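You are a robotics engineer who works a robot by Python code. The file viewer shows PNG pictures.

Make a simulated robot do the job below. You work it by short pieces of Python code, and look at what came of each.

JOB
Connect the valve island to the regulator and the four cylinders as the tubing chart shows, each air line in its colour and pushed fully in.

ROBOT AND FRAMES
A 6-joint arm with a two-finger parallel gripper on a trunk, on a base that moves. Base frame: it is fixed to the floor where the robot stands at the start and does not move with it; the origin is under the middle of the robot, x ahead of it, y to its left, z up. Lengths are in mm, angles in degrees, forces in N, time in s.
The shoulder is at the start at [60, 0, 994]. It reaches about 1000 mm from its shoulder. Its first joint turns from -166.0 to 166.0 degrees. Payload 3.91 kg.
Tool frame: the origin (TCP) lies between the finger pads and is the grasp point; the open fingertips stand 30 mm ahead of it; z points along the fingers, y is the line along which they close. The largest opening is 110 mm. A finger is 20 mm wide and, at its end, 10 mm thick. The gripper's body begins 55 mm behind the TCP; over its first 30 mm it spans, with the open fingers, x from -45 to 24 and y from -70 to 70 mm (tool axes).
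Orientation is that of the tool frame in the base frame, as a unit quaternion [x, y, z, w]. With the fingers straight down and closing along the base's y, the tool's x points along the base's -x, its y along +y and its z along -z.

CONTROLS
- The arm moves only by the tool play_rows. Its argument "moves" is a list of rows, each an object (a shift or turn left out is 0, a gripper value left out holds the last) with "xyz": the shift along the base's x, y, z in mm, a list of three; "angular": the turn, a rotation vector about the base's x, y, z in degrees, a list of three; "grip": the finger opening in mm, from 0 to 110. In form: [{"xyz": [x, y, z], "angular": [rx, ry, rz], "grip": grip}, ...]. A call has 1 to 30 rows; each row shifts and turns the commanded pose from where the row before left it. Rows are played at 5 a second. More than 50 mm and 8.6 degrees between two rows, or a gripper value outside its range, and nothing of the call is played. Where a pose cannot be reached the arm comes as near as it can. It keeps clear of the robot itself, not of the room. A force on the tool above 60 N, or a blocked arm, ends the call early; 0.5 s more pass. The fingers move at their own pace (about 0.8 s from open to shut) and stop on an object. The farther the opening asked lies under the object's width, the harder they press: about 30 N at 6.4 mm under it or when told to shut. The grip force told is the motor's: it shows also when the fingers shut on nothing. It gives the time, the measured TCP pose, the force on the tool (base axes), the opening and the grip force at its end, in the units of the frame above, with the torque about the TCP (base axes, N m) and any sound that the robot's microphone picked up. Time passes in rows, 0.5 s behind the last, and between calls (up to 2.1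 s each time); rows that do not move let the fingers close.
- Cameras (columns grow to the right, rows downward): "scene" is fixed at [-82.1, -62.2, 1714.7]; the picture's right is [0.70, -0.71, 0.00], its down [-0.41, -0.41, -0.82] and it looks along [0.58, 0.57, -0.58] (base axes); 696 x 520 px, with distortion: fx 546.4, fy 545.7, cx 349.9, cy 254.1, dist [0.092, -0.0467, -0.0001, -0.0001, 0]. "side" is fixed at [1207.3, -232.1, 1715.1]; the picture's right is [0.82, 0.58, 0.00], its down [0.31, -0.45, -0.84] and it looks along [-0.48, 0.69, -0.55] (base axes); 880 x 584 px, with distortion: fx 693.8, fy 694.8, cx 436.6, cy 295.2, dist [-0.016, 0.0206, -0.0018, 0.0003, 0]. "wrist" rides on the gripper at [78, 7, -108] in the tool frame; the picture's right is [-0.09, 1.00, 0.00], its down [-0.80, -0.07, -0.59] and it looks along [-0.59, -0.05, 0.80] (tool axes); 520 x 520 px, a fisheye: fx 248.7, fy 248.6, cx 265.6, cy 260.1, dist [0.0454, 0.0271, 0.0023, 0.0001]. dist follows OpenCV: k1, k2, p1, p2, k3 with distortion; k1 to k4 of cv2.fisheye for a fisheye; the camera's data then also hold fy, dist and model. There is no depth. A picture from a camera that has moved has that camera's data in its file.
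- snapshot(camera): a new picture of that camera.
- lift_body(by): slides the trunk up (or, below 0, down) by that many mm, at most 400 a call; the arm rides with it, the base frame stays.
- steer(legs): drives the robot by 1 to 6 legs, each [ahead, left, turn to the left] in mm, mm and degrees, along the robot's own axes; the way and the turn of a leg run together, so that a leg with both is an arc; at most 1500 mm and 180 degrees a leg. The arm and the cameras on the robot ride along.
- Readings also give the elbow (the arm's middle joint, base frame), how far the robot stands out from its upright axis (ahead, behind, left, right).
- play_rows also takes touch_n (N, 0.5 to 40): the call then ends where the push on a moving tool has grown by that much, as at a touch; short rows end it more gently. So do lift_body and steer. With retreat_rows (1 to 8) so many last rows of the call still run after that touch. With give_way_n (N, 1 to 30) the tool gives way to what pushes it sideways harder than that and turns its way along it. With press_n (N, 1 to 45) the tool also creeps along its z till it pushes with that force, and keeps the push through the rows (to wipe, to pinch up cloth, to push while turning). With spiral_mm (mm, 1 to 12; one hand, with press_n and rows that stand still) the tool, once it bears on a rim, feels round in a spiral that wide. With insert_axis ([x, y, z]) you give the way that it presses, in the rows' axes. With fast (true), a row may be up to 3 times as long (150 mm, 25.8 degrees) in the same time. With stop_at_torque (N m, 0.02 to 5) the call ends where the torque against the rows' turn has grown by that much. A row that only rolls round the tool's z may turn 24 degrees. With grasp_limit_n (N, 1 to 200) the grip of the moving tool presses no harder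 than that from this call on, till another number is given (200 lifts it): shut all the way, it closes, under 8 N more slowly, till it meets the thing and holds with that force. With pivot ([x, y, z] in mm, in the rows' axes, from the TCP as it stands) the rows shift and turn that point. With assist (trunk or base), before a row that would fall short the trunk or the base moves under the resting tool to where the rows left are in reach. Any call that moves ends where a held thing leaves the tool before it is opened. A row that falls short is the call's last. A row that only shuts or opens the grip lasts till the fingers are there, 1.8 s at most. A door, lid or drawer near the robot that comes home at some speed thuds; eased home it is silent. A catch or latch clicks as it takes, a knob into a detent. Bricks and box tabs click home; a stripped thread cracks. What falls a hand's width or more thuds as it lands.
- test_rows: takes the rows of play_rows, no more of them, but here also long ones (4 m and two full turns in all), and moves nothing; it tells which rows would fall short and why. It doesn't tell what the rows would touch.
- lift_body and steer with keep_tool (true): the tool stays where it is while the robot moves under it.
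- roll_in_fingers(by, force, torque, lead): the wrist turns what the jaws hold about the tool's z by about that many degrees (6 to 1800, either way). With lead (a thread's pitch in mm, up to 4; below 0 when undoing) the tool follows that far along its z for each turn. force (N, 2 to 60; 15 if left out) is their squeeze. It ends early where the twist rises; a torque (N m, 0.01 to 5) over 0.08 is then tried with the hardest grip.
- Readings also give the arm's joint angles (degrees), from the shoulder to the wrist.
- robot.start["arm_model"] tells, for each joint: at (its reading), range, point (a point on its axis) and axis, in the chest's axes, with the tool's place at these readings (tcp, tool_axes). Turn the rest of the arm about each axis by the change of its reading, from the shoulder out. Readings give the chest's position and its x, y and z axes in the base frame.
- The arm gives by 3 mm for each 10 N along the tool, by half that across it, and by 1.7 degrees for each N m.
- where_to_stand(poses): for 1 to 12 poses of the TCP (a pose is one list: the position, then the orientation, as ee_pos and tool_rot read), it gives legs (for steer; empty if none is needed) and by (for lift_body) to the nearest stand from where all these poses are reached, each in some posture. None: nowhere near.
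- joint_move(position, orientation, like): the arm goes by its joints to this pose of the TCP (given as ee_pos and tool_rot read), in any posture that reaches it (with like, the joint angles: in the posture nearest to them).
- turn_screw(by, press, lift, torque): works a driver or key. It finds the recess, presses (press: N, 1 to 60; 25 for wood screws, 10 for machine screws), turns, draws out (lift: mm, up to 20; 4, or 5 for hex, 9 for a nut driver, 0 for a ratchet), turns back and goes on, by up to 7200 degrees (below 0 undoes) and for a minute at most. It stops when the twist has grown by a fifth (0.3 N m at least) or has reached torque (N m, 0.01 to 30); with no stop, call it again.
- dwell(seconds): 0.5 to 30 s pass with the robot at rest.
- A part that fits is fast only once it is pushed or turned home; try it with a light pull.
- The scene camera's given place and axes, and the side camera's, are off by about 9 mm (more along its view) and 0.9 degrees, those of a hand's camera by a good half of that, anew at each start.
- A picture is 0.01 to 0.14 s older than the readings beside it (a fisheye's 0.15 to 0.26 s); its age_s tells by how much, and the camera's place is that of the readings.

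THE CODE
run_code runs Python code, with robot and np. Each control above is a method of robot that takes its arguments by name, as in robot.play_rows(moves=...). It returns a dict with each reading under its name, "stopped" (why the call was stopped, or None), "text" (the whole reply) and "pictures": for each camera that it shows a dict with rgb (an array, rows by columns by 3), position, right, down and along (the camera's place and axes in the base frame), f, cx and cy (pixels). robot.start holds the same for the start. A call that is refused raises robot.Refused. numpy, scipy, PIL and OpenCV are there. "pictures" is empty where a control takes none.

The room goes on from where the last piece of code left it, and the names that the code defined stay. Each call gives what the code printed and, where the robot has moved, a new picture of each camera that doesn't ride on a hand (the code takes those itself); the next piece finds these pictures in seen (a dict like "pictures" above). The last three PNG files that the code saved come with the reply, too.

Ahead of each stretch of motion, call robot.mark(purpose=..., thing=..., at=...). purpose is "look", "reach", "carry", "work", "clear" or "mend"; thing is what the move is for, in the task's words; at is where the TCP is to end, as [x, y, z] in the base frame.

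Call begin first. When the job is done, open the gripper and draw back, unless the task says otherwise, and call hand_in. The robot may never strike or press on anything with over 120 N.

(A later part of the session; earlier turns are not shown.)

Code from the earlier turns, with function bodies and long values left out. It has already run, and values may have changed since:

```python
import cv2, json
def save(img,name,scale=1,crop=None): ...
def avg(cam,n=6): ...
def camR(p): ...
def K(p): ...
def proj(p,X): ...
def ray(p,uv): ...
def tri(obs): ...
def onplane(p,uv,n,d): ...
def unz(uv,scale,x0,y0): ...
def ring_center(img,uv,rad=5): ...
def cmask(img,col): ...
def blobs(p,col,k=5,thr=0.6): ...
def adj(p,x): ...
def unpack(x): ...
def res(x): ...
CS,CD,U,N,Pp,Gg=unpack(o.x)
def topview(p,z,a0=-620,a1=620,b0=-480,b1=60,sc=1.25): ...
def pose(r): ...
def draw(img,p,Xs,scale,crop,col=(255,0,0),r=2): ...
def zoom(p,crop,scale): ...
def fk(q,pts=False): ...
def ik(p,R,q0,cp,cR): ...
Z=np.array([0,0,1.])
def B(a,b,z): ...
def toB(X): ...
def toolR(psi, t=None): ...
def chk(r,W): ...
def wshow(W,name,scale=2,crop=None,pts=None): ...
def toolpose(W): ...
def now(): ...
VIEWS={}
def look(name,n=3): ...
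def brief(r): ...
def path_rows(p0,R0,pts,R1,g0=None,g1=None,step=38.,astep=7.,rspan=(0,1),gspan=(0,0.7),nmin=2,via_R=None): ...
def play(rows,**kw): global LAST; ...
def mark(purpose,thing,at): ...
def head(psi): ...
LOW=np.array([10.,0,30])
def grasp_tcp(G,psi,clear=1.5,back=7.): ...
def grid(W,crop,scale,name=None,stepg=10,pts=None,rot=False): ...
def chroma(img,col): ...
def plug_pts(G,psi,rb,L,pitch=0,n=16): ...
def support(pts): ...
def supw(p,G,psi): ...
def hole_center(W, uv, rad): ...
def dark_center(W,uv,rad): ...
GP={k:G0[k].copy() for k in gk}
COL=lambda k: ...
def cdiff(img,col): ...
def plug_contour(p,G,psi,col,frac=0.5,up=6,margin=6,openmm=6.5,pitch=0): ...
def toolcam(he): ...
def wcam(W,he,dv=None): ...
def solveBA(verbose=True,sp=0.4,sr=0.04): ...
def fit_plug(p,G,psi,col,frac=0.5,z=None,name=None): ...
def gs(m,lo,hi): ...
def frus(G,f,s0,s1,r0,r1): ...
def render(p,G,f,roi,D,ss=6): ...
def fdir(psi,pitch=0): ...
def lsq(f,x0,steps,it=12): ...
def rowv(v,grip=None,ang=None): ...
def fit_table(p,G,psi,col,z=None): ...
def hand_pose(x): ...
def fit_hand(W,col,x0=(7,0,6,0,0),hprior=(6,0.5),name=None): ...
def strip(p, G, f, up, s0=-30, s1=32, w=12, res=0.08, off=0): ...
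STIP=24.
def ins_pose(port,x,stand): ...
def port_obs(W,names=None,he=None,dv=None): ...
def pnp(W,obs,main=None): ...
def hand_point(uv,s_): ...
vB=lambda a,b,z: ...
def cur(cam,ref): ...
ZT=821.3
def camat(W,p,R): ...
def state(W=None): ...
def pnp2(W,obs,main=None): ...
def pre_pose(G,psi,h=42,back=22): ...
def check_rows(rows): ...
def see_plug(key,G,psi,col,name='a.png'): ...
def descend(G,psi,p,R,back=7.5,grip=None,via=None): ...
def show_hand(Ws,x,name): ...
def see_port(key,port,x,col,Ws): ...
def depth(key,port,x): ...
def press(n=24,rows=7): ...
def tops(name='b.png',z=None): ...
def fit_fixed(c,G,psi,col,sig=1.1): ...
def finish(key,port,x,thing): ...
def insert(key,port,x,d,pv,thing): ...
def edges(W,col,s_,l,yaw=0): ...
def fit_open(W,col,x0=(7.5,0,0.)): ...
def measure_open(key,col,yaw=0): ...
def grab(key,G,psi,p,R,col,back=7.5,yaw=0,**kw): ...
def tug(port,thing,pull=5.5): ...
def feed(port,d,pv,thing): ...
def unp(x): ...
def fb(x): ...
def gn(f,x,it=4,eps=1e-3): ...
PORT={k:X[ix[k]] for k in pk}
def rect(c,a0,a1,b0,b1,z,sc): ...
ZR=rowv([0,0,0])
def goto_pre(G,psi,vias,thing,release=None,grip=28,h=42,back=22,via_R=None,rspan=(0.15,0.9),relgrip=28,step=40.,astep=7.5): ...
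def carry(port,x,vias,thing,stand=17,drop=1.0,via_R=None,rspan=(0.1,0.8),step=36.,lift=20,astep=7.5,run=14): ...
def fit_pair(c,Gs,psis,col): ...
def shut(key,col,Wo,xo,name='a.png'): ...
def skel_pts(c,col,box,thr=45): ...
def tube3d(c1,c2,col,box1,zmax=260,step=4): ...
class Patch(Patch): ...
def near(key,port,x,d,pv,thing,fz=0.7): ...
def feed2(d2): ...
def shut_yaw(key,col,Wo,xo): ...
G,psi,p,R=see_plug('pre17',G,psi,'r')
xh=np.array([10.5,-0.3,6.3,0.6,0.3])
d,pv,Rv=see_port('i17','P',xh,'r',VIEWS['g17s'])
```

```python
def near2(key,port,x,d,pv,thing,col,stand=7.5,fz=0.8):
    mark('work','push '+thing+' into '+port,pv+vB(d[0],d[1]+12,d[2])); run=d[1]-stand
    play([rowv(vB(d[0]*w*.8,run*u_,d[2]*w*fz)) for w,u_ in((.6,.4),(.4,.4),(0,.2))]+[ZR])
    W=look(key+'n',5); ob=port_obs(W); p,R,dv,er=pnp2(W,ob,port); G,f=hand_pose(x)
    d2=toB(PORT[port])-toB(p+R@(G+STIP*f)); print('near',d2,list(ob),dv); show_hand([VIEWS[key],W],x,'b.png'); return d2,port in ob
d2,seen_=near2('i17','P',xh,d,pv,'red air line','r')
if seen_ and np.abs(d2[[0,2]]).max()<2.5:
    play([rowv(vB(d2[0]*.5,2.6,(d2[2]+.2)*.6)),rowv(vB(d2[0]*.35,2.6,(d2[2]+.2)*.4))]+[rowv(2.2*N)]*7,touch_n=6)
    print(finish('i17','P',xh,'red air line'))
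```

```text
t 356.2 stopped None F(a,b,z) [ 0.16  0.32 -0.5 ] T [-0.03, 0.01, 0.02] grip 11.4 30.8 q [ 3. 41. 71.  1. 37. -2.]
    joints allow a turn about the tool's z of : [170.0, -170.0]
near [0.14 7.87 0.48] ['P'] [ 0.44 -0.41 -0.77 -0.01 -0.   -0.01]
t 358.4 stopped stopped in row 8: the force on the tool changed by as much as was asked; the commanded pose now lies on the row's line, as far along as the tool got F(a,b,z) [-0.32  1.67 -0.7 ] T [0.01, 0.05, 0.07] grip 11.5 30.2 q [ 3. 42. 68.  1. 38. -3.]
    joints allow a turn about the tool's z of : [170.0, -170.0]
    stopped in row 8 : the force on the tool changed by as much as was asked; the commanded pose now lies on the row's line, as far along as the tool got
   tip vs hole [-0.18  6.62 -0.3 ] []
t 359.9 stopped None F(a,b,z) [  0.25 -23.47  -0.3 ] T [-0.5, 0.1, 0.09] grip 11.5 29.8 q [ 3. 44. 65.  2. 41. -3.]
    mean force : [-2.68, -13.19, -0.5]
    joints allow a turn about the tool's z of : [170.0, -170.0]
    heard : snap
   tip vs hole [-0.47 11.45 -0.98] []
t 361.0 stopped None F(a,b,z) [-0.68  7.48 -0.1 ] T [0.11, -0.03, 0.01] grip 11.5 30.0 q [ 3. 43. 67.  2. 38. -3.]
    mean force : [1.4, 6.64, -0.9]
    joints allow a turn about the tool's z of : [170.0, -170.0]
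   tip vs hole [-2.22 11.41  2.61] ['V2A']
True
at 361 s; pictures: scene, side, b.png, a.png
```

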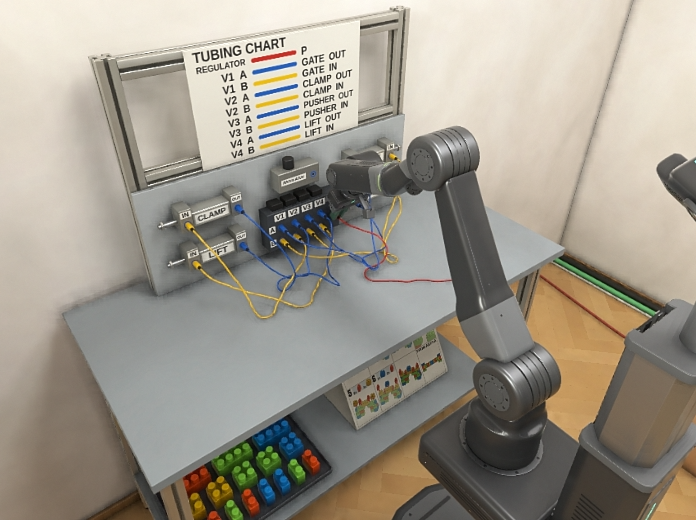

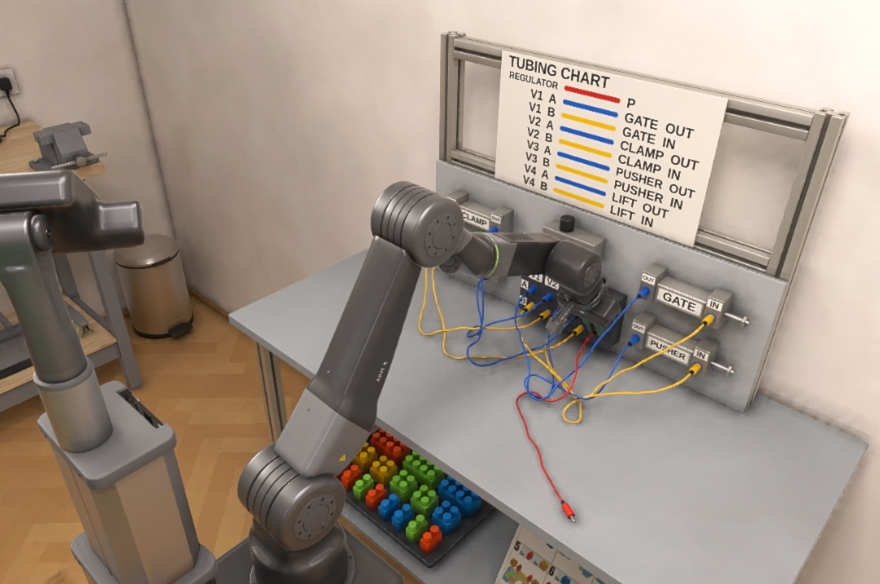

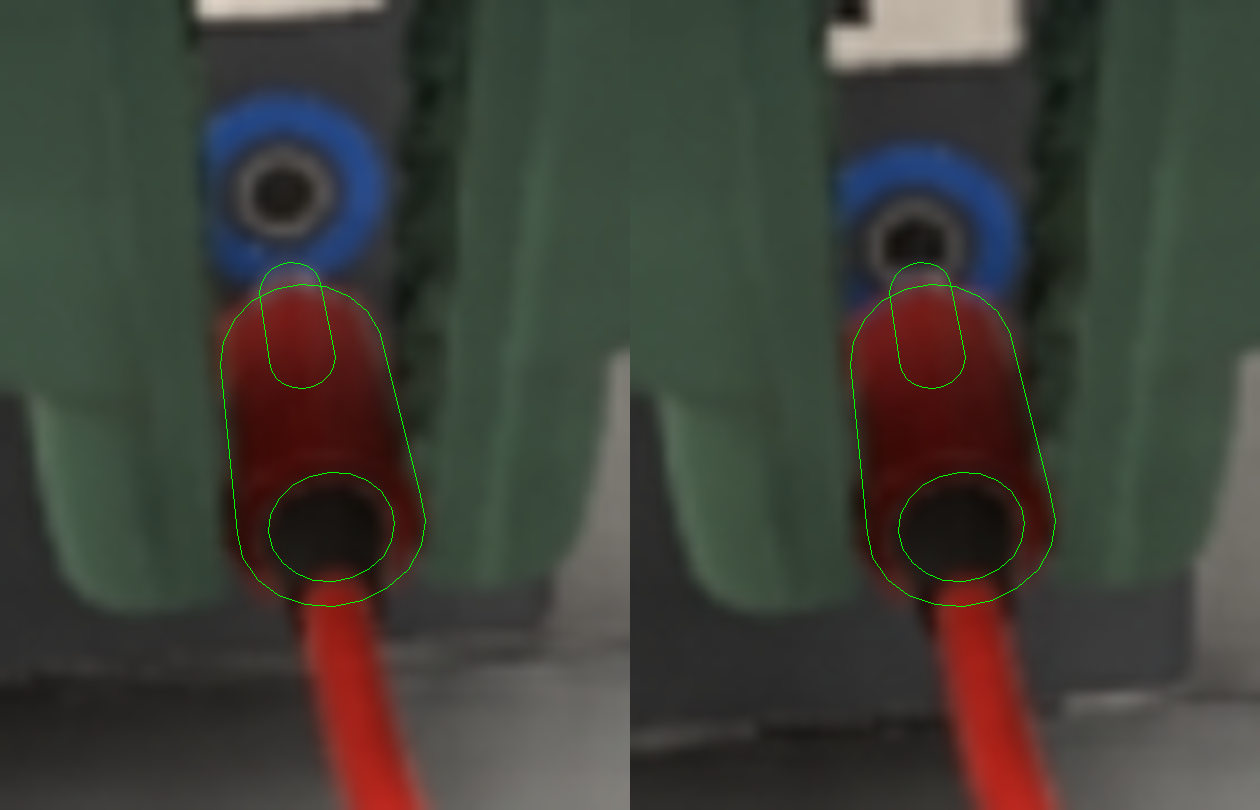

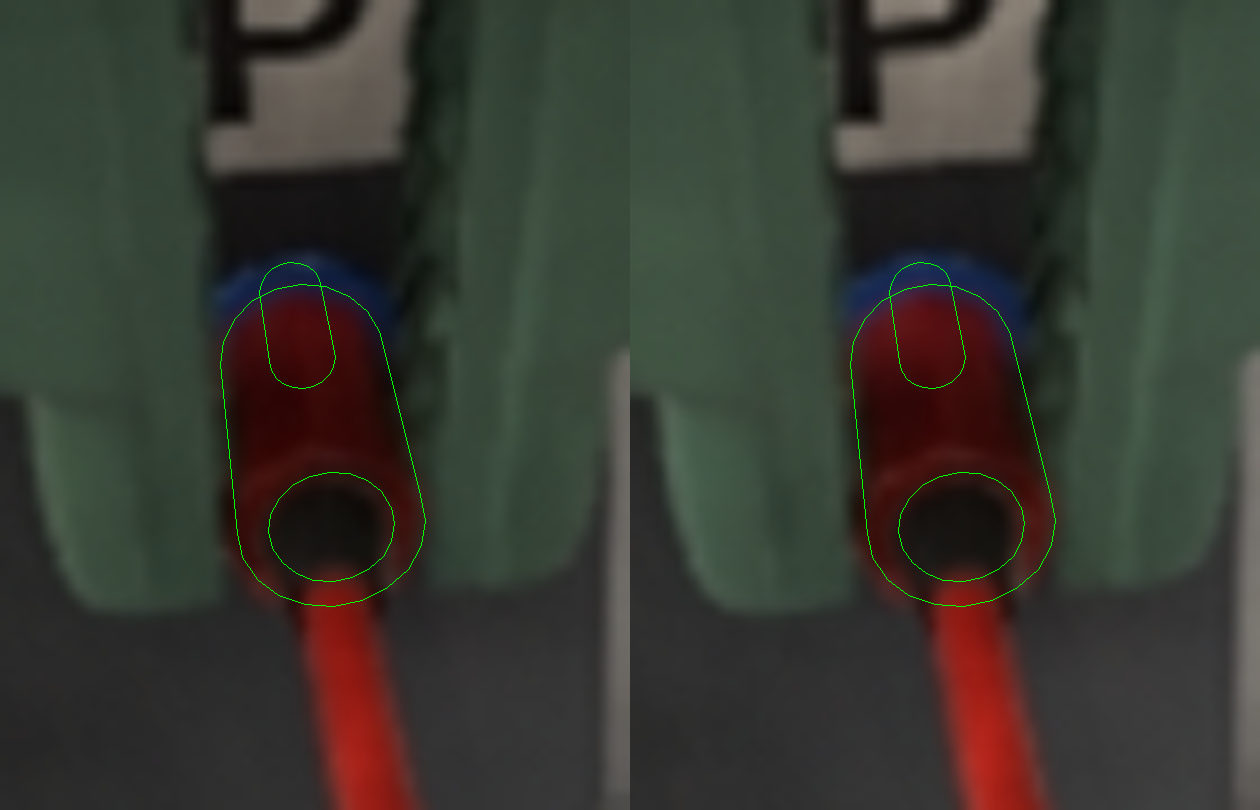

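```python
_port_obs=port_obs
def port_obs(W,*a,**k): return {n:v for n,v in _port_obs(W,*a,**k).items() if n=='REG'}
S,D=tops('c.png'); b=fit_fixed(D,GP['Rb'],-120,'r'); print(toB(b[0]),b[1:]); G,psi=b[0],b[1]
goto_pre(G,psi+4,[(83,-76,ZT+148),(115,-190,ZT+188),(222,-335,ZT+100)],'red air line (free end, for REGULATOR)',release='red air line in P',grip=26,relgrip=26,h=42,back=22,step=38,astep=8.4,rspan=(0.16,0.97))
G,psi,p,R=see_plug('pre18',G,psi,'r')
```

```text
[ 271.5  -379.73  827.3 ] (-119.62469640886427, 0.03149680152074076)
t 362.6 stopped None F(a,b,z) [-0.39 -0.86 -0.3 ] T [0.01, 0.02, -0.03] grip 25.5 0.1 q [ 3. 43. 67.  2. 38. -3.]
    mean force : [0.03, 0.0, -0.35]
    joints allow a turn about the tool's z of : [170.0, -170.0]
t 367.2 stopped None F(a,b,z) [0.19 0.13 0.5 ] T [-0.01, -0.02, -0.03] grip 25.5 0.0 q [ 14.  28. 106. -37.  60. 125.]
    joints allow a turn about the tool's z of : [40.0, -290.0]
ports [] [0. 0. 0. 0. 0. 0.] plug [ 272.07 -378.49  827.3 ] -119.9 err 0.033 moved [0.57 1.25 0.  ]
at 367 s; pictures: scene, side, c.png, a.png
```

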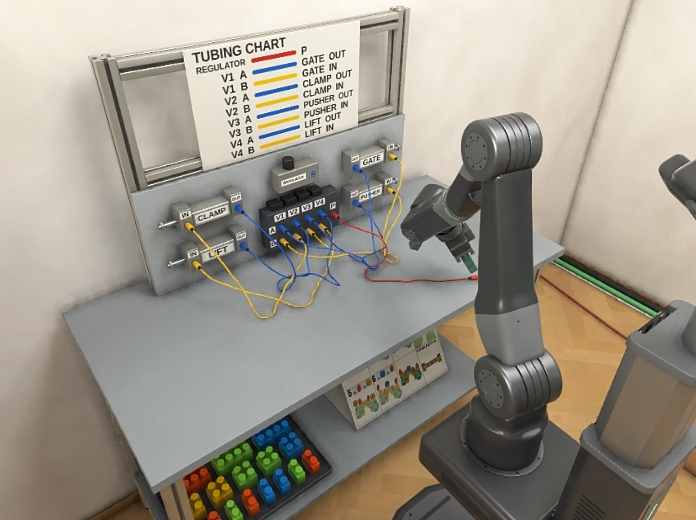

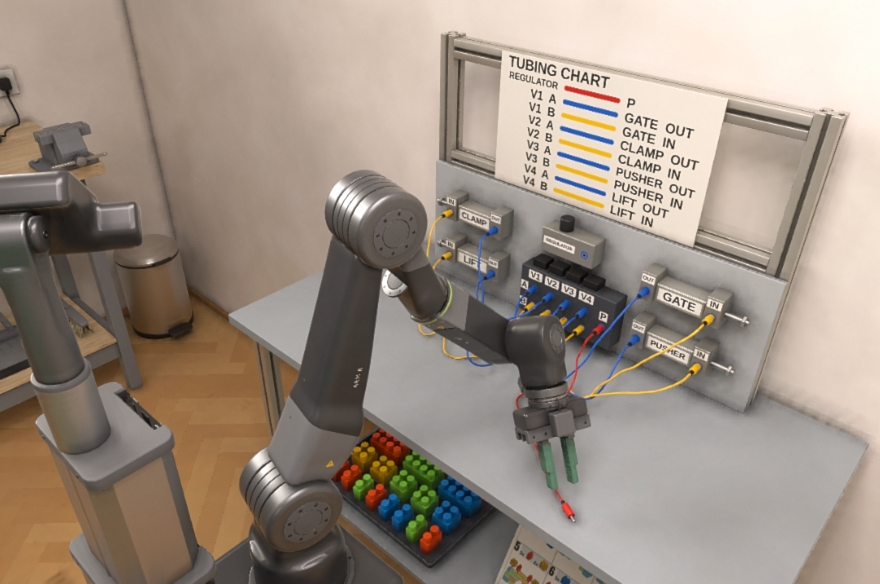

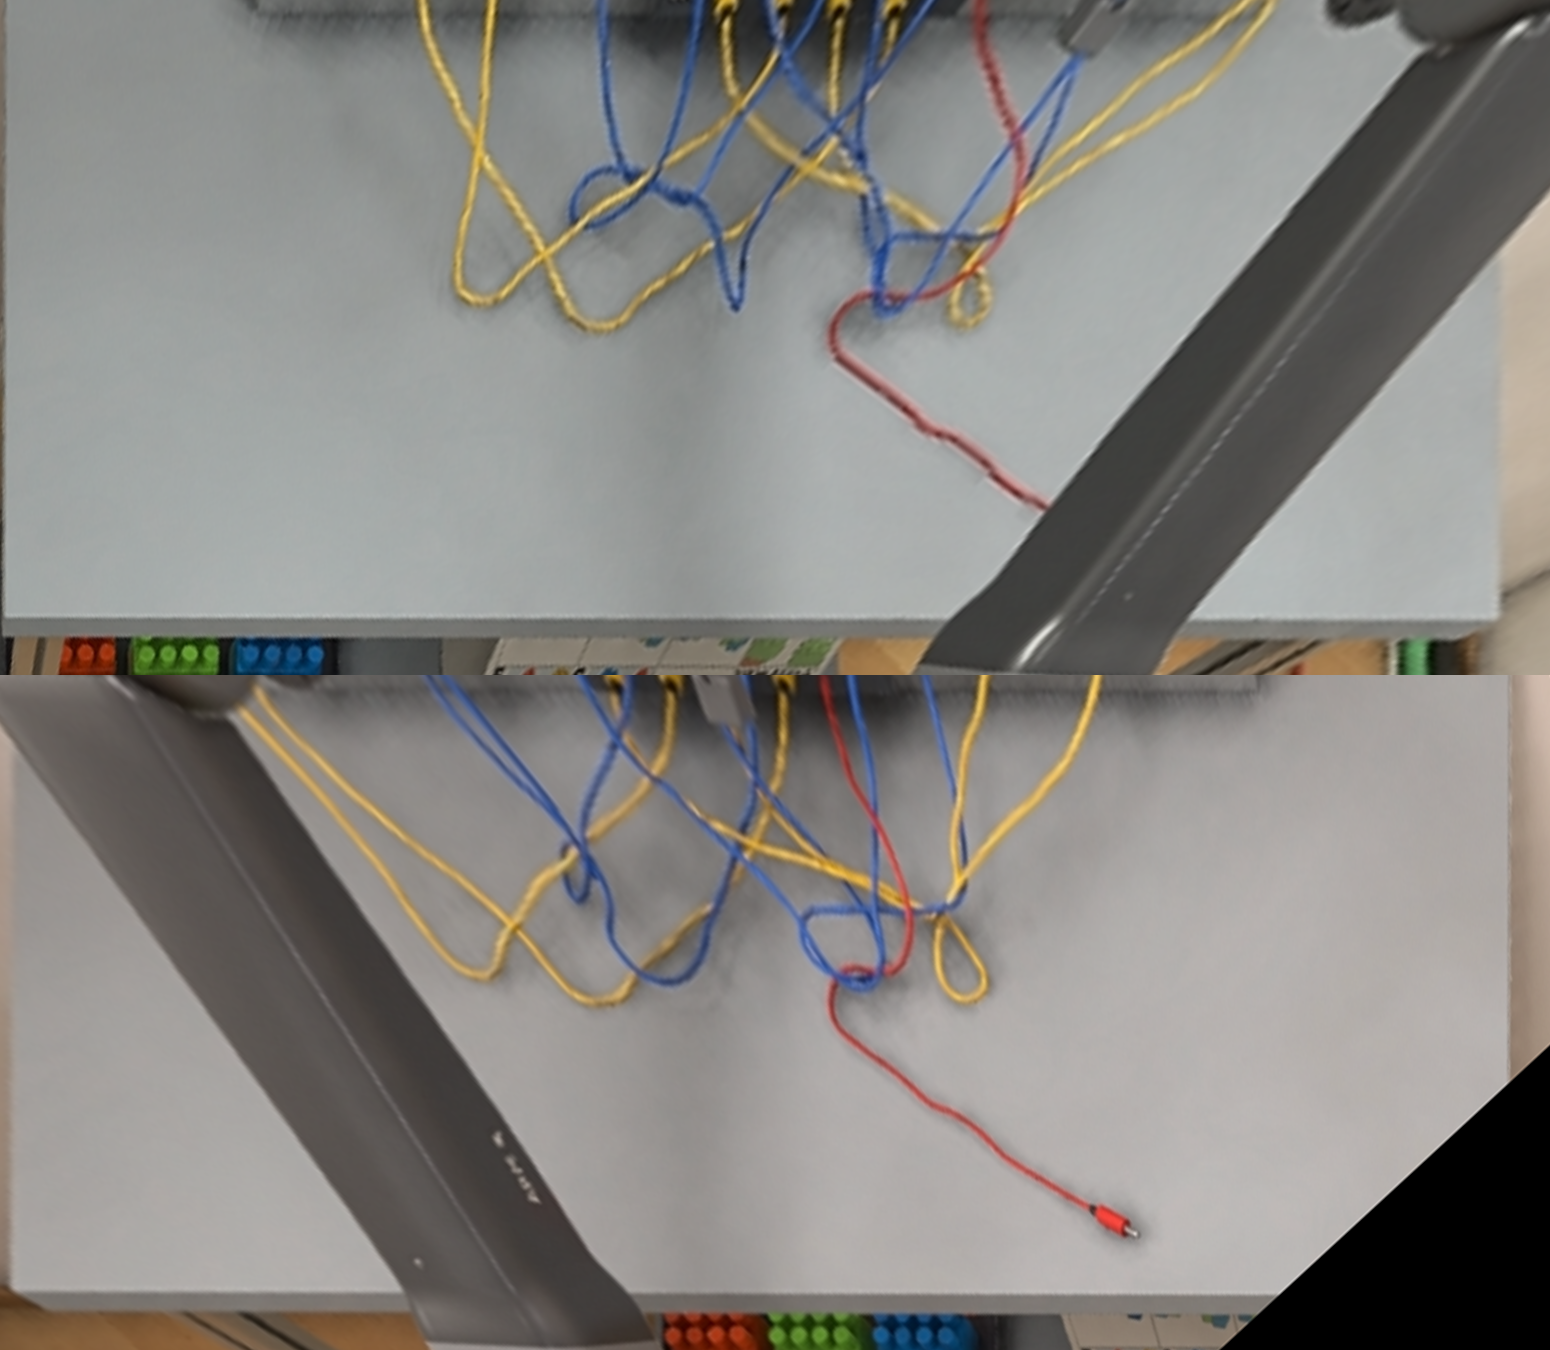

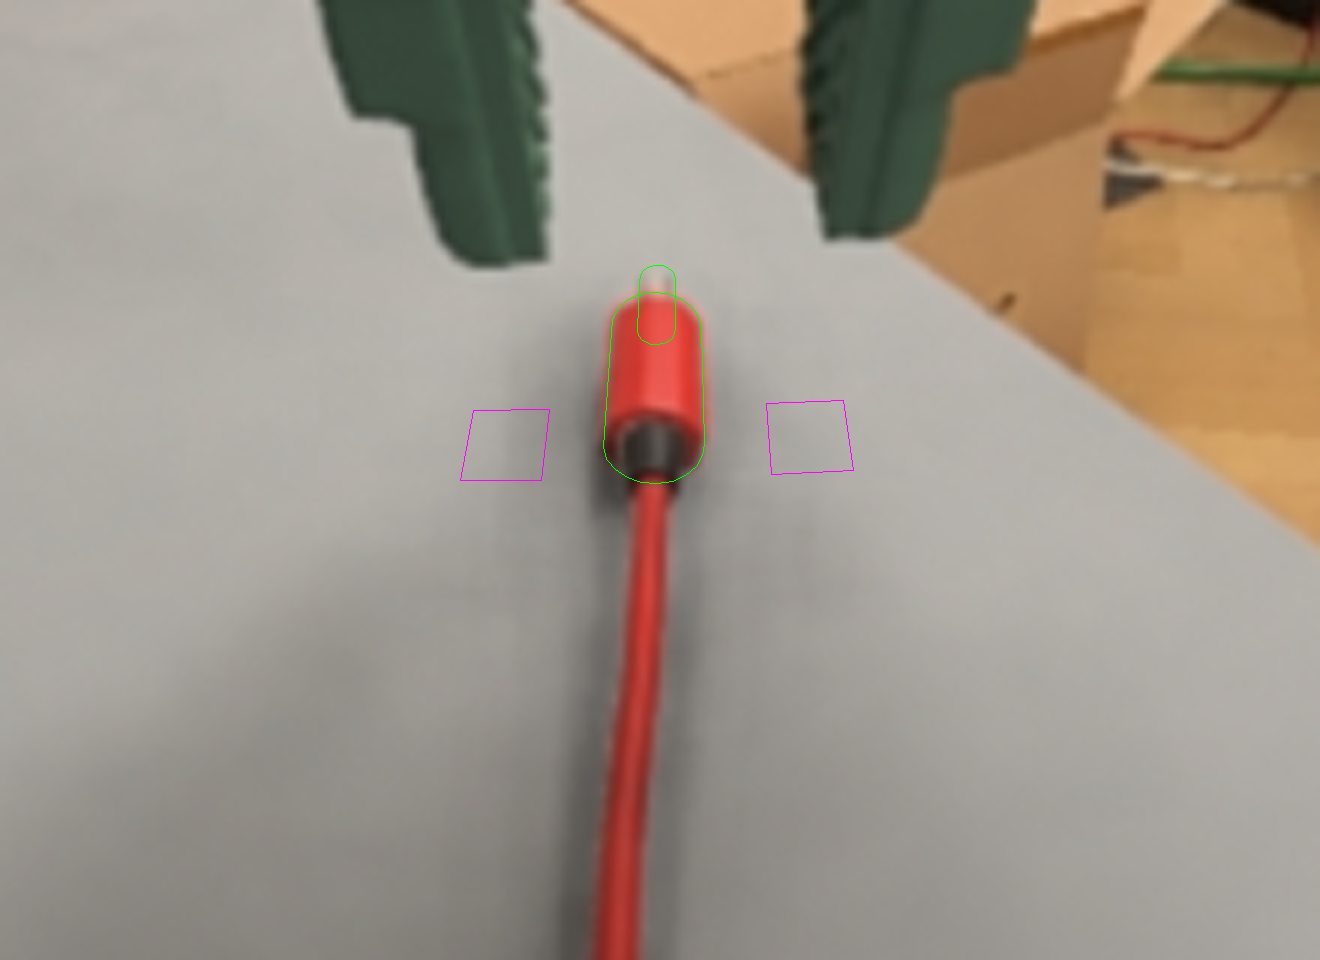

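```python
xh=grab('g18',G,psi,p,R,'r',back=8.0,yaw=-2)
print(toB(PORT['REG']))
```

```text
t 370.6 stopped stopped in row 11: the force on the tool changed by as much as was asked; the commanded pose now lies on the row's line, as far along as the tool got F(a,b,z) [ 0.41 -0.05 -0.7 ] T [-0.01, -0.02, -0.03] grip 25.5 0.1 q [ 17.  34. 107. -40.  54. 130.]
    joints allow a turn about the tool's z of : [40.0, -300.0]
    stopped in row 11 : the force on the tool changed by as much as was asked; the commanded pose now lies on the row's line, as far along as the tool got
corner z 820.7 open fit s,l,yaw [ 8.07 -3.44 -1.72] 0.037
t 371.4 stopped None F(a,b,z) [-0.61  0.02  0.7 ] T [-0.02, 0.03, -0.02] grip 11.7 29.5 q [ 16.  34. 107. -40.  54. 130.]
    mean force : [-0.41, 0.2, 0.92]
    joints allow a turn about the tool's z of : [40.0, -300.0]
edges [11.72 10.48] [12.2 11.3] in hand [ 8.07 -0.2   6.71  0.2  -1.02]
[  27.58    4.48 1047.28]
at 371 s; pictures: scene, side, a.png
```

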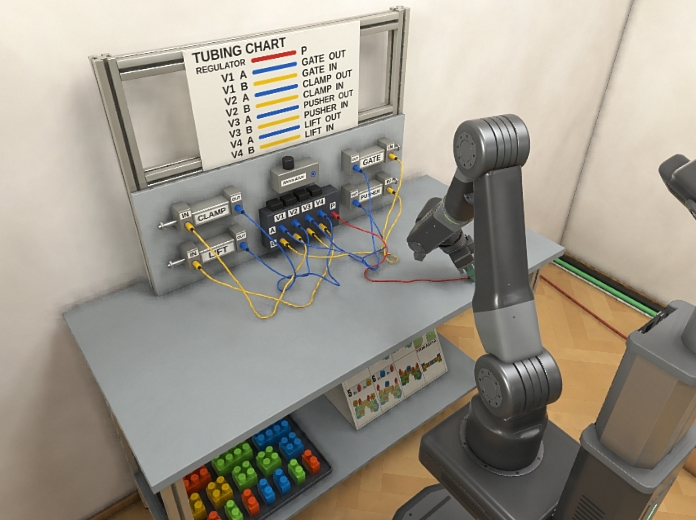

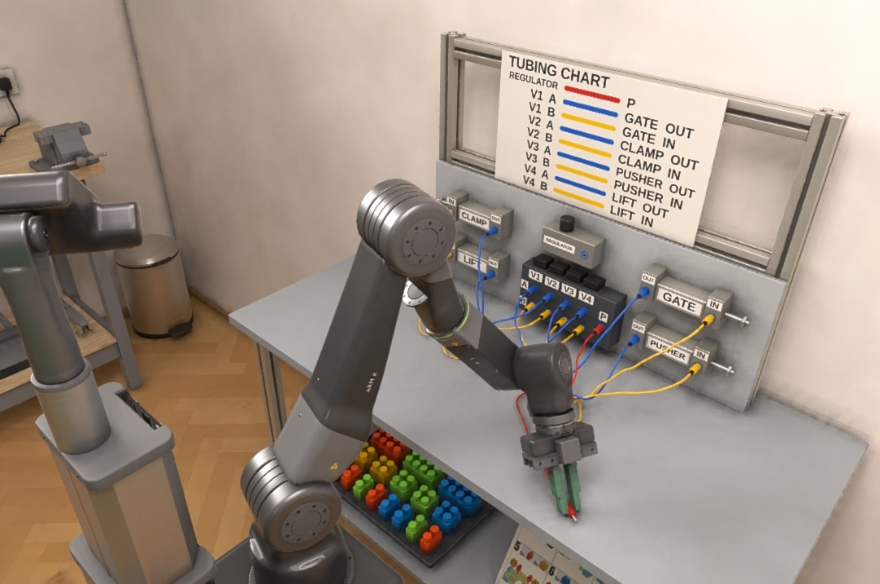

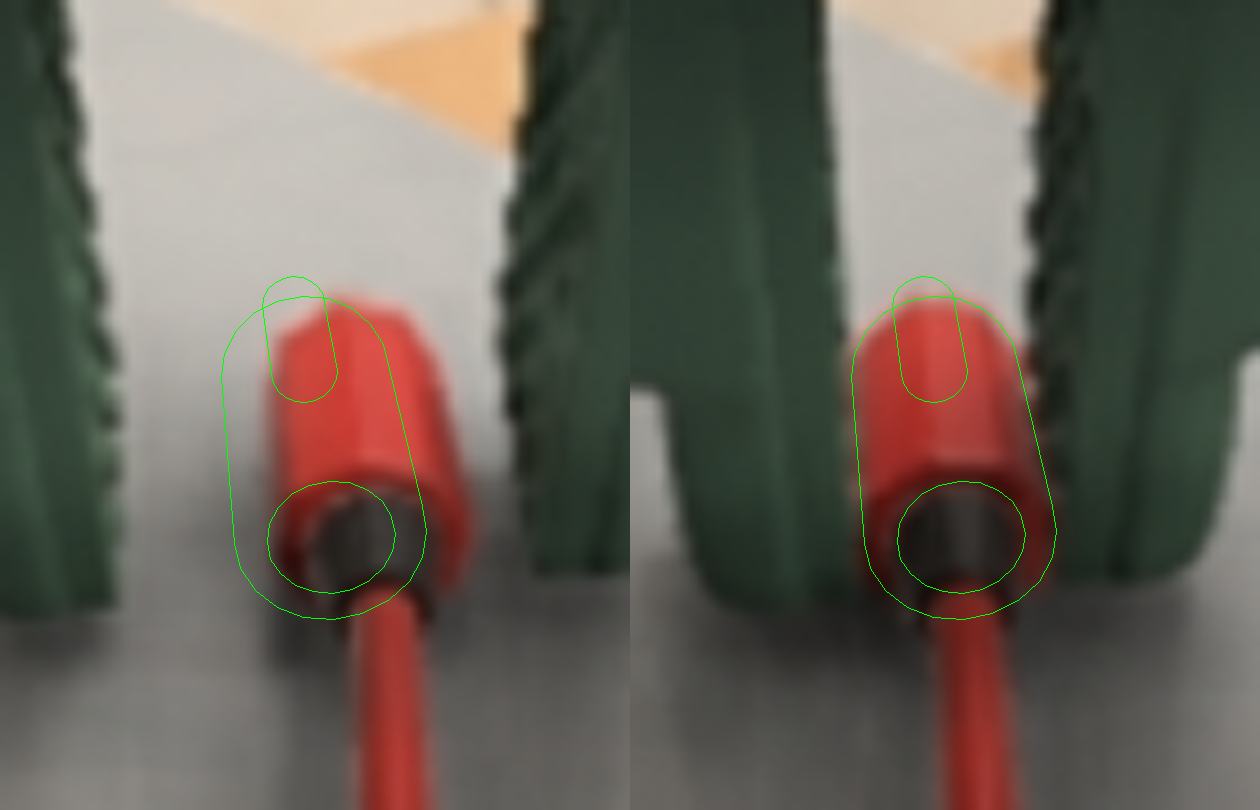

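```python
xh=np.array([8.1,-0.2,6.4,0.2,0.2])
carry('REG',xh,[(235,-350,ZT+122),(140,-270,ZT+228),(42,-135,ZT+243)],'red air line',step=34,lift=20,rspan=(0.06,0.84),astep=8.3)
d,pv,Rv=see_port('i18','REG',xh,'r',VIEWS['g18s'])
```

```text
t 376.2 stopped None F(a,b,z) [ 0.05  0.41 -0.6 ] T [-0.01, -0.01, 0.0] grip 11.7 30.0 q [-3. 32. 61. -2. 55.  5.]
    mean force : [0.17, -0.06, -0.65]
    joints allow a turn about the tool's z of : [160.0, -170.0]
pnp [ 0.61  0.31  1.15  0.02 -0.01 -0.01] {'REG': [-0.0, 0.0]} 
tip to hole [ 0.75 17.01 -0.99] axis yaw,pitch [ 0.05 -0.17] edges then/now [12.19 11.28] [12.08 10.39]
at 376 s; pictures: scene, side, a.png, b.png
```

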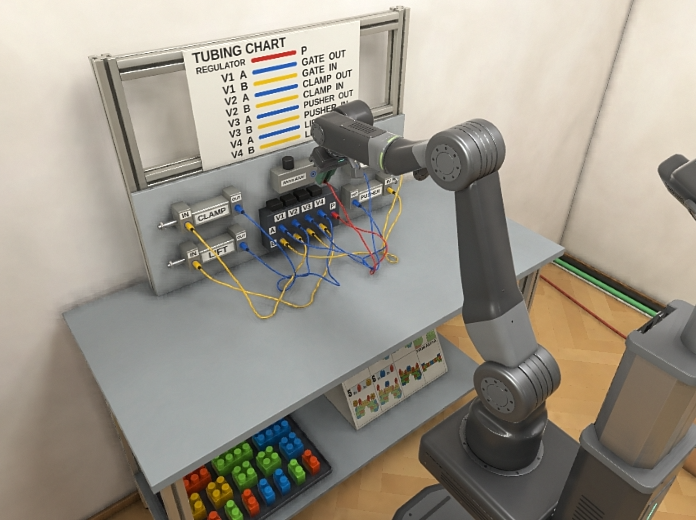

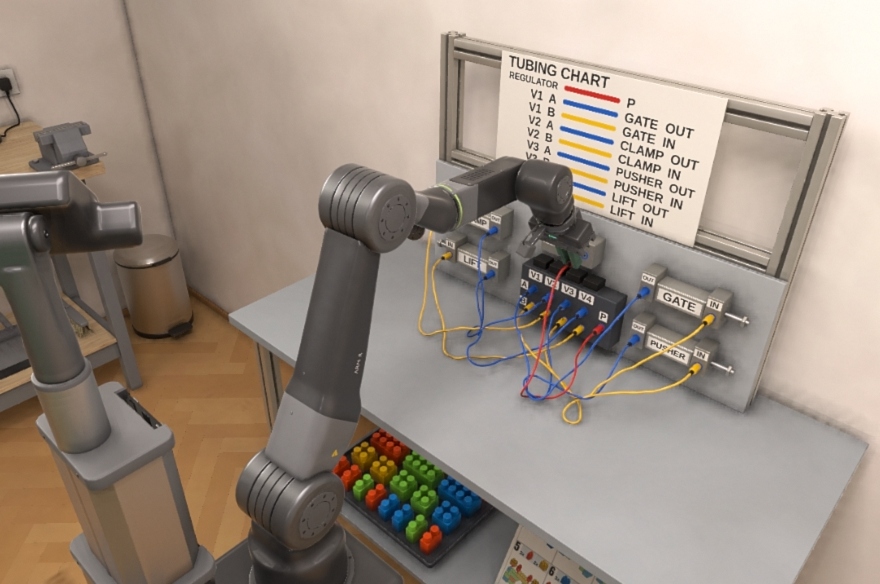

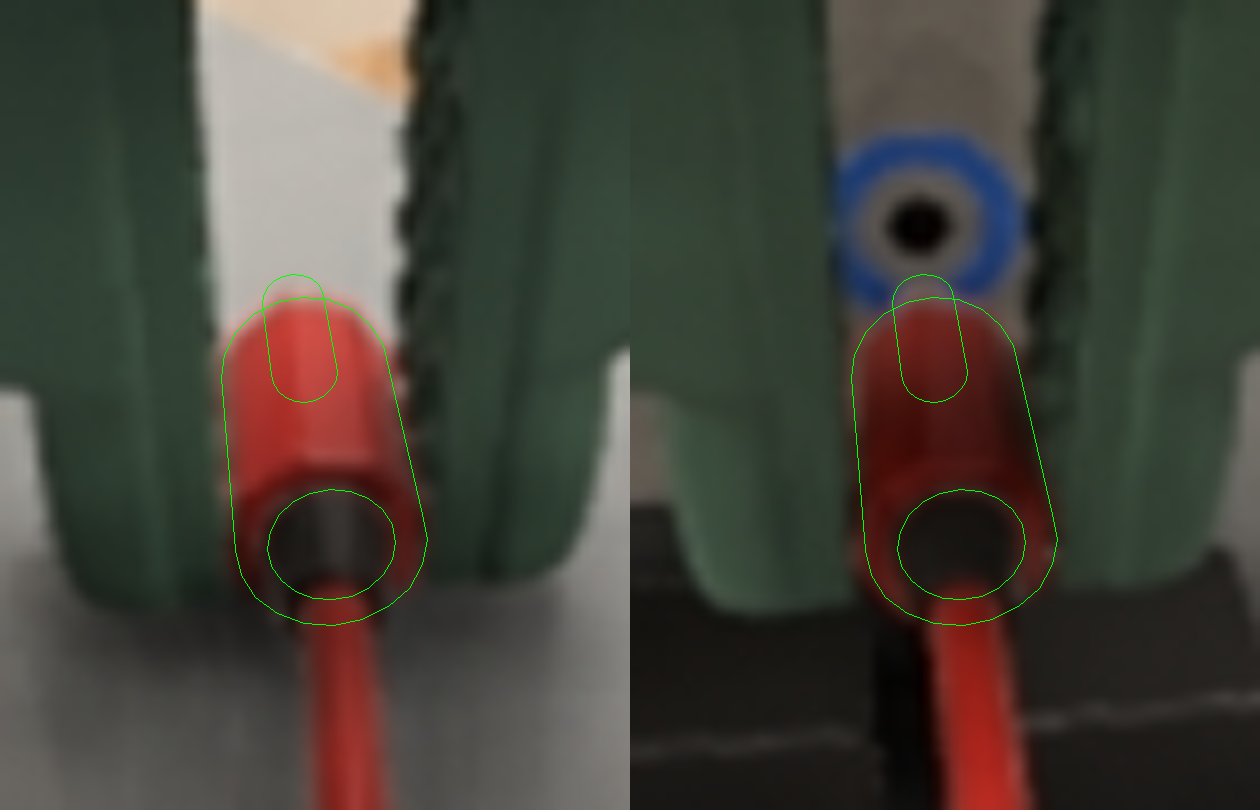

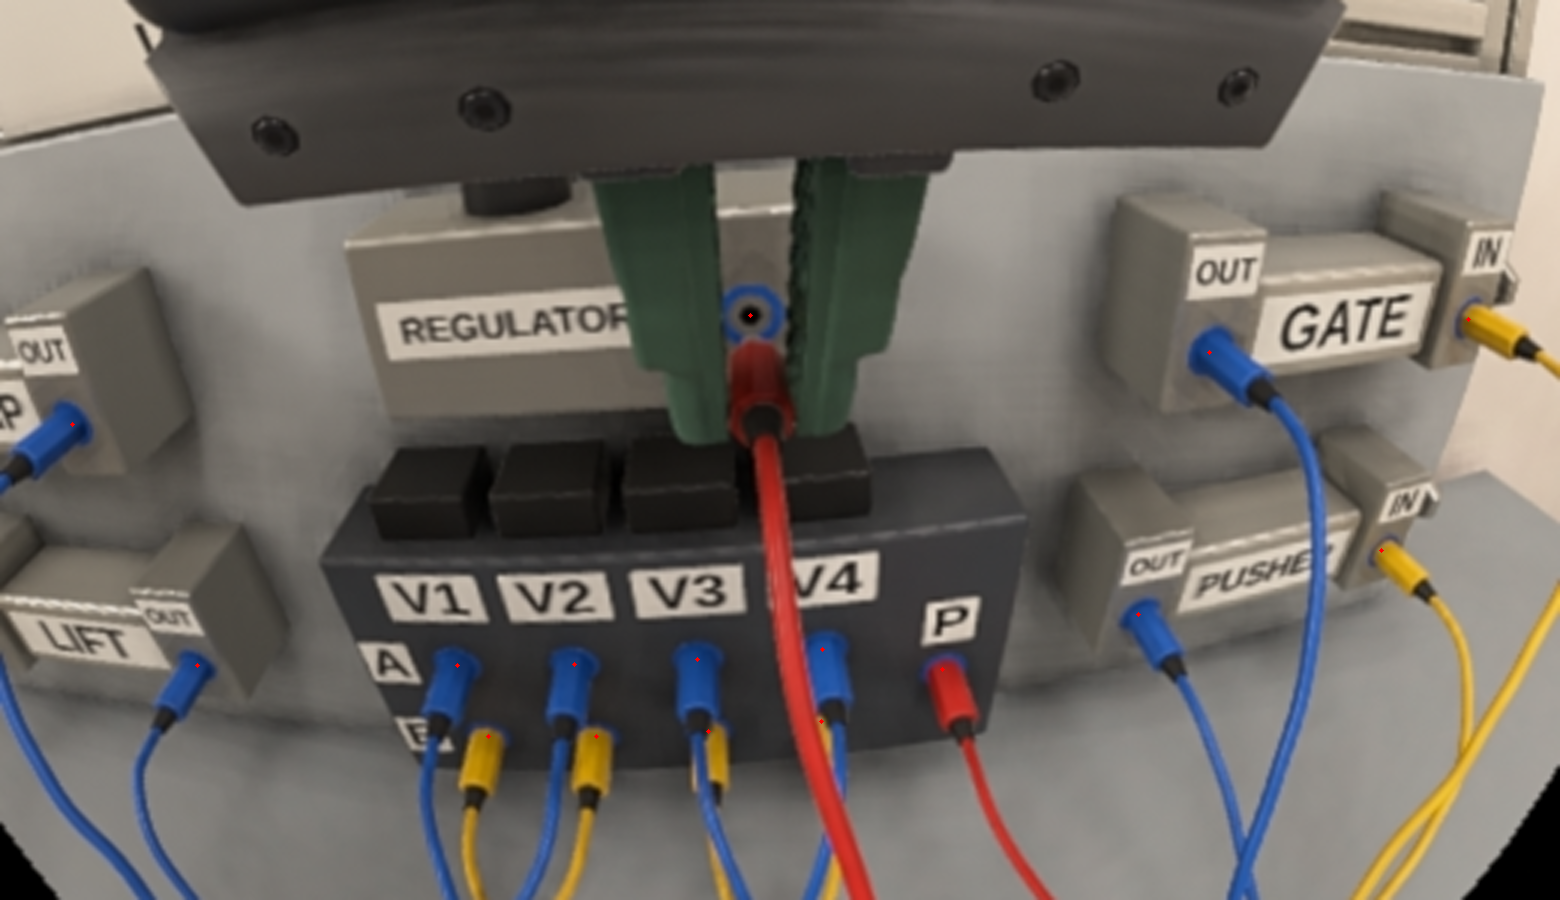

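```python
d2,seen_=near2('i18','REG',xh,d,pv,'red air line','r',fz=0.4)
if seen_ and np.abs(d2[[0,2]]).max()<2.5:
    play([rowv(vB(d2[0]*.5,2.6,(d2[2]+.25)*.6)),rowv(vB(d2[0]*.35,2.6,(d2[2]+.25)*.4))]+[rowv(2.2*N)]*7,touch_n=6)
    print(finish('i18','REG',xh,'red air line'))
```

```text
t 377.2 stopped None F(a,b,z) [-0.27 -0.24 -1.1 ] T [0.0, 0.02, 0.0] grip 11.7 30.4 q [-3. 34. 59. -2. 56.  4.]
    joints allow a turn about the tool's z of : [160.0, -170.0]
near [-0.88  6.83  0.67] ['REG'] [ 0.74  0.39  1.49  0.02 -0.01 -0.01]
t 379.2 stopped stopped in row 8: the force on the tool changed by as much as was asked; the commanded pose now lies on the row's line, as far along as the tool got F(a,b,z) [-0.53  0.23 -0.8 ] T [-0.05, -0.02, 0.0] grip 11.6 30.4 q [-3. 35. 56. -2. 57.  4.]
    joints allow a turn about the tool's z of : [160.0, -170.0]
    stopped in row 8 : the force on the tool changed by as much as was asked; the commanded pose now lies on the row's line, as far along as the tool got
   tip vs hole [-0.53  5.   -0.38] []
t 380.8 stopped None F(a,b,z) [ -1.08 -22.53  -0.4 ] T [-0.43, 0.07, 0.03] grip 11.6 30.0 q [-3. 37. 53. -2. 59.  4.]
    mean force : [-2.72, -11.98, 0.33]
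    joints allow a turn about the tool's z of : [160.0, -170.0]
    heard : snap
   tip vs hole [-0.03 10.75 -0.74] []
t 381.8 stopped None F(a,b,z) [ 0.7   6.95 -0.2 ] T [0.13, -0.05, 0.0] grip 11.6 29.6 q [-3. 36. 56. -2. 56.  4.]
    mean force : [1.33, 5.66, 0.47]
    joints allow a turn about the tool's z of : [160.0, -170.0]
   tip vs hole [-1.25 11.73 -1.05] []
True
at 382 s; pictures: scene, side, b.png, a.png
```

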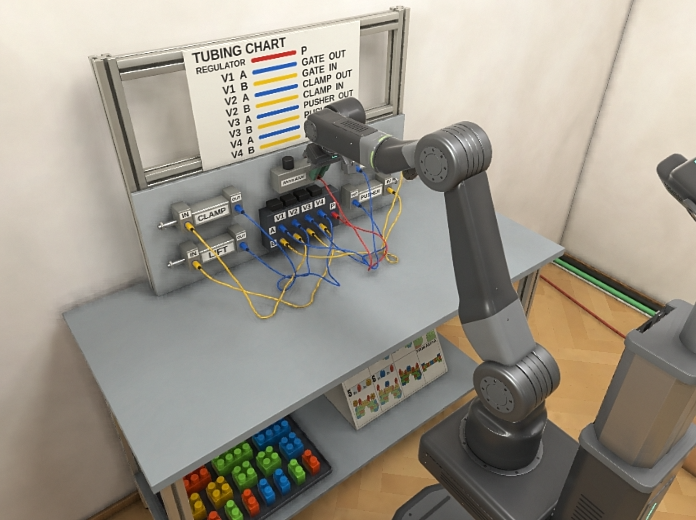

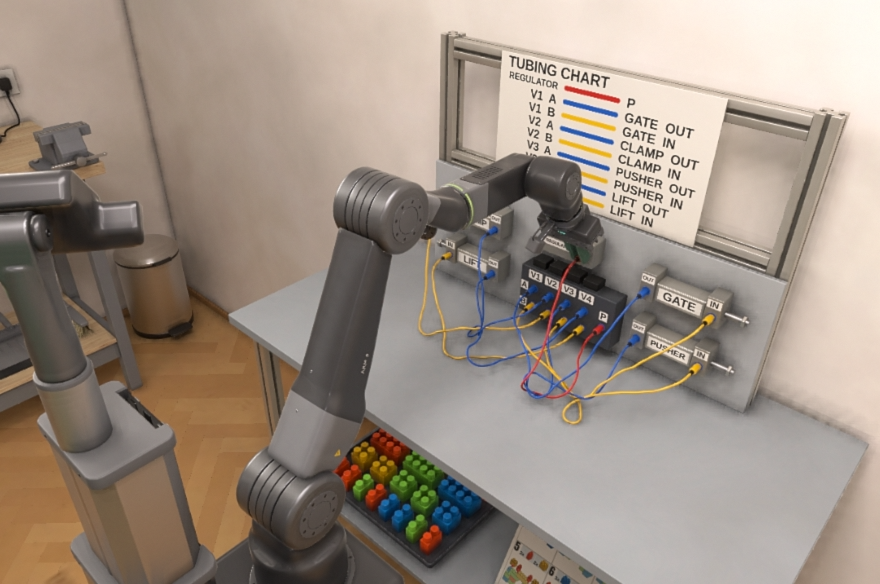

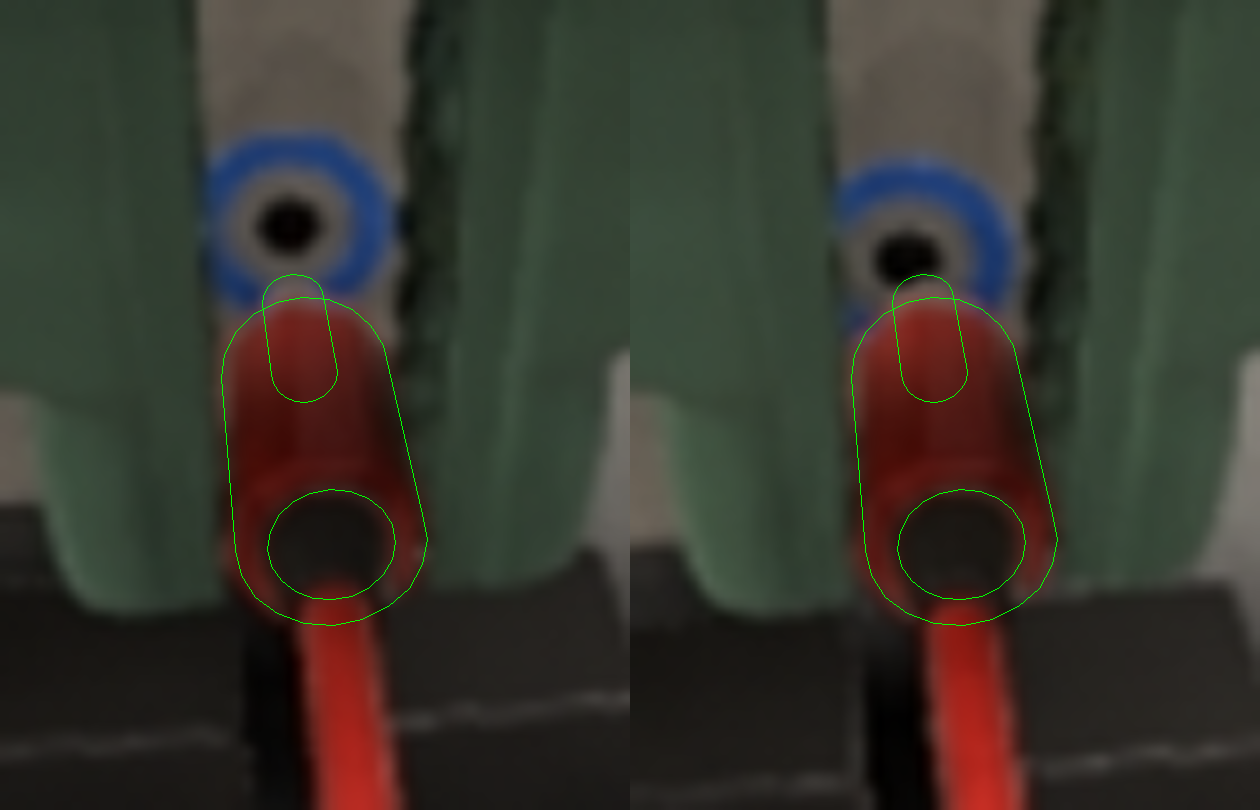

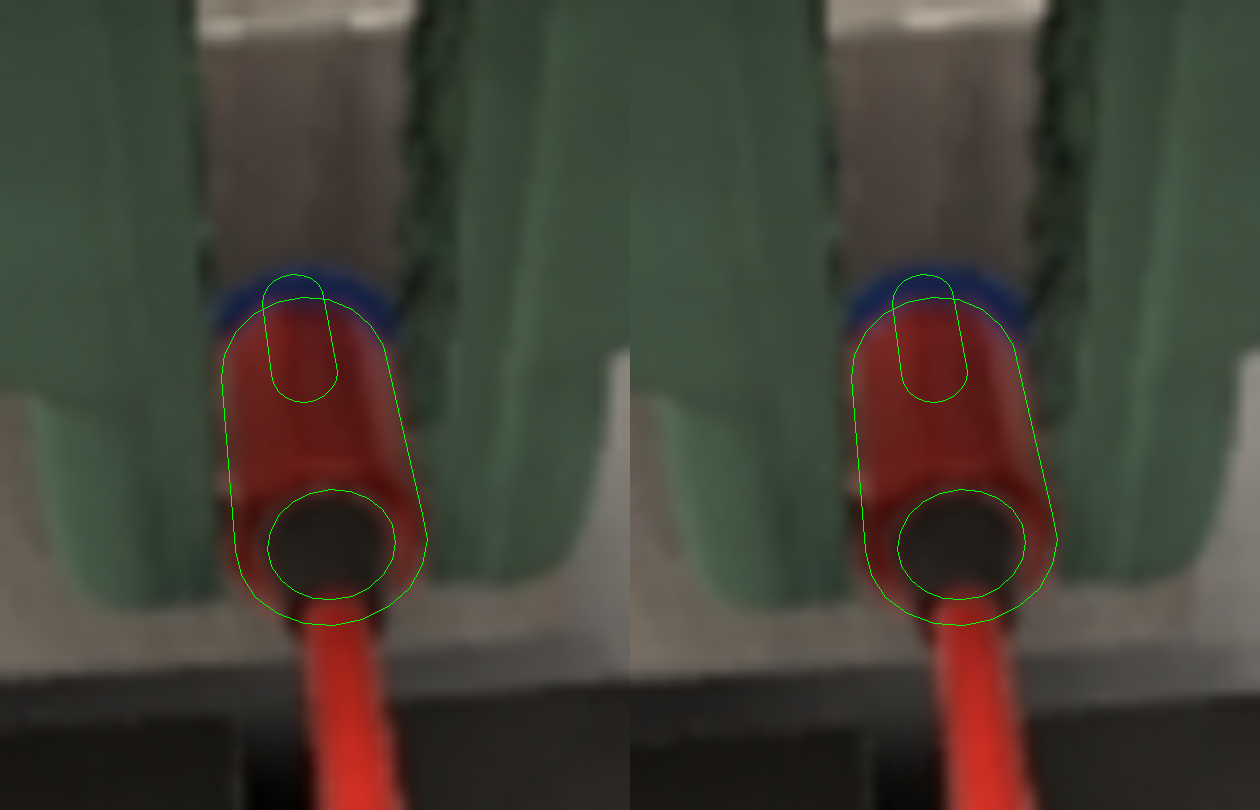

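```python
p,R=state(); p=p-2*N
end=B(45,-235,ZT+300)-R@LOW
rows=path_rows(p,R,[p-30*R[:,2]+3*Z,B(32,-110,ZT+280)-R@LOW,end],R,g1=60,gspan=(0.3,1),step=36)+[ZR]; check_rows(rows)
mark('clear','red air line in REGULATOR',end)
play([rowv([0,0,0],grip=30)]); play(rows)
S,D=tops('c.png'); W=look('end',6)
wshow(W,'b.png',3,(0,0,520,360))
save(np.vstack([zoom(S,(160,140,420,330),6),cv2.resize(zoom(D,(410,195,750,435),5),(1560,1101))]),'a.png')
```

```text
t 383.6 stopped None F(a,b,z) [ 0.42 -0.15  0.2 ] T [0.01, 0.03, 0.01] grip 29.7 0.0 q [-3. 36. 56. -2. 56.  4.]
    mean force : [-0.14, 0.88, 0.07]
    joints allow a turn about the tool's z of : [160.0, -170.0]
t 386.6 stopped None F(a,b,z) [0.2  0.03 0.4 ] T [-0.02, 0.02, -0.02] grip 59.5 0.1 q [-2.  6. 82. -1. 61.  2.]
    joints allow a turn about the tool's z of : [170.0, -170.0]
at 387 s; pictures: scene, side, c.png, b.png
```

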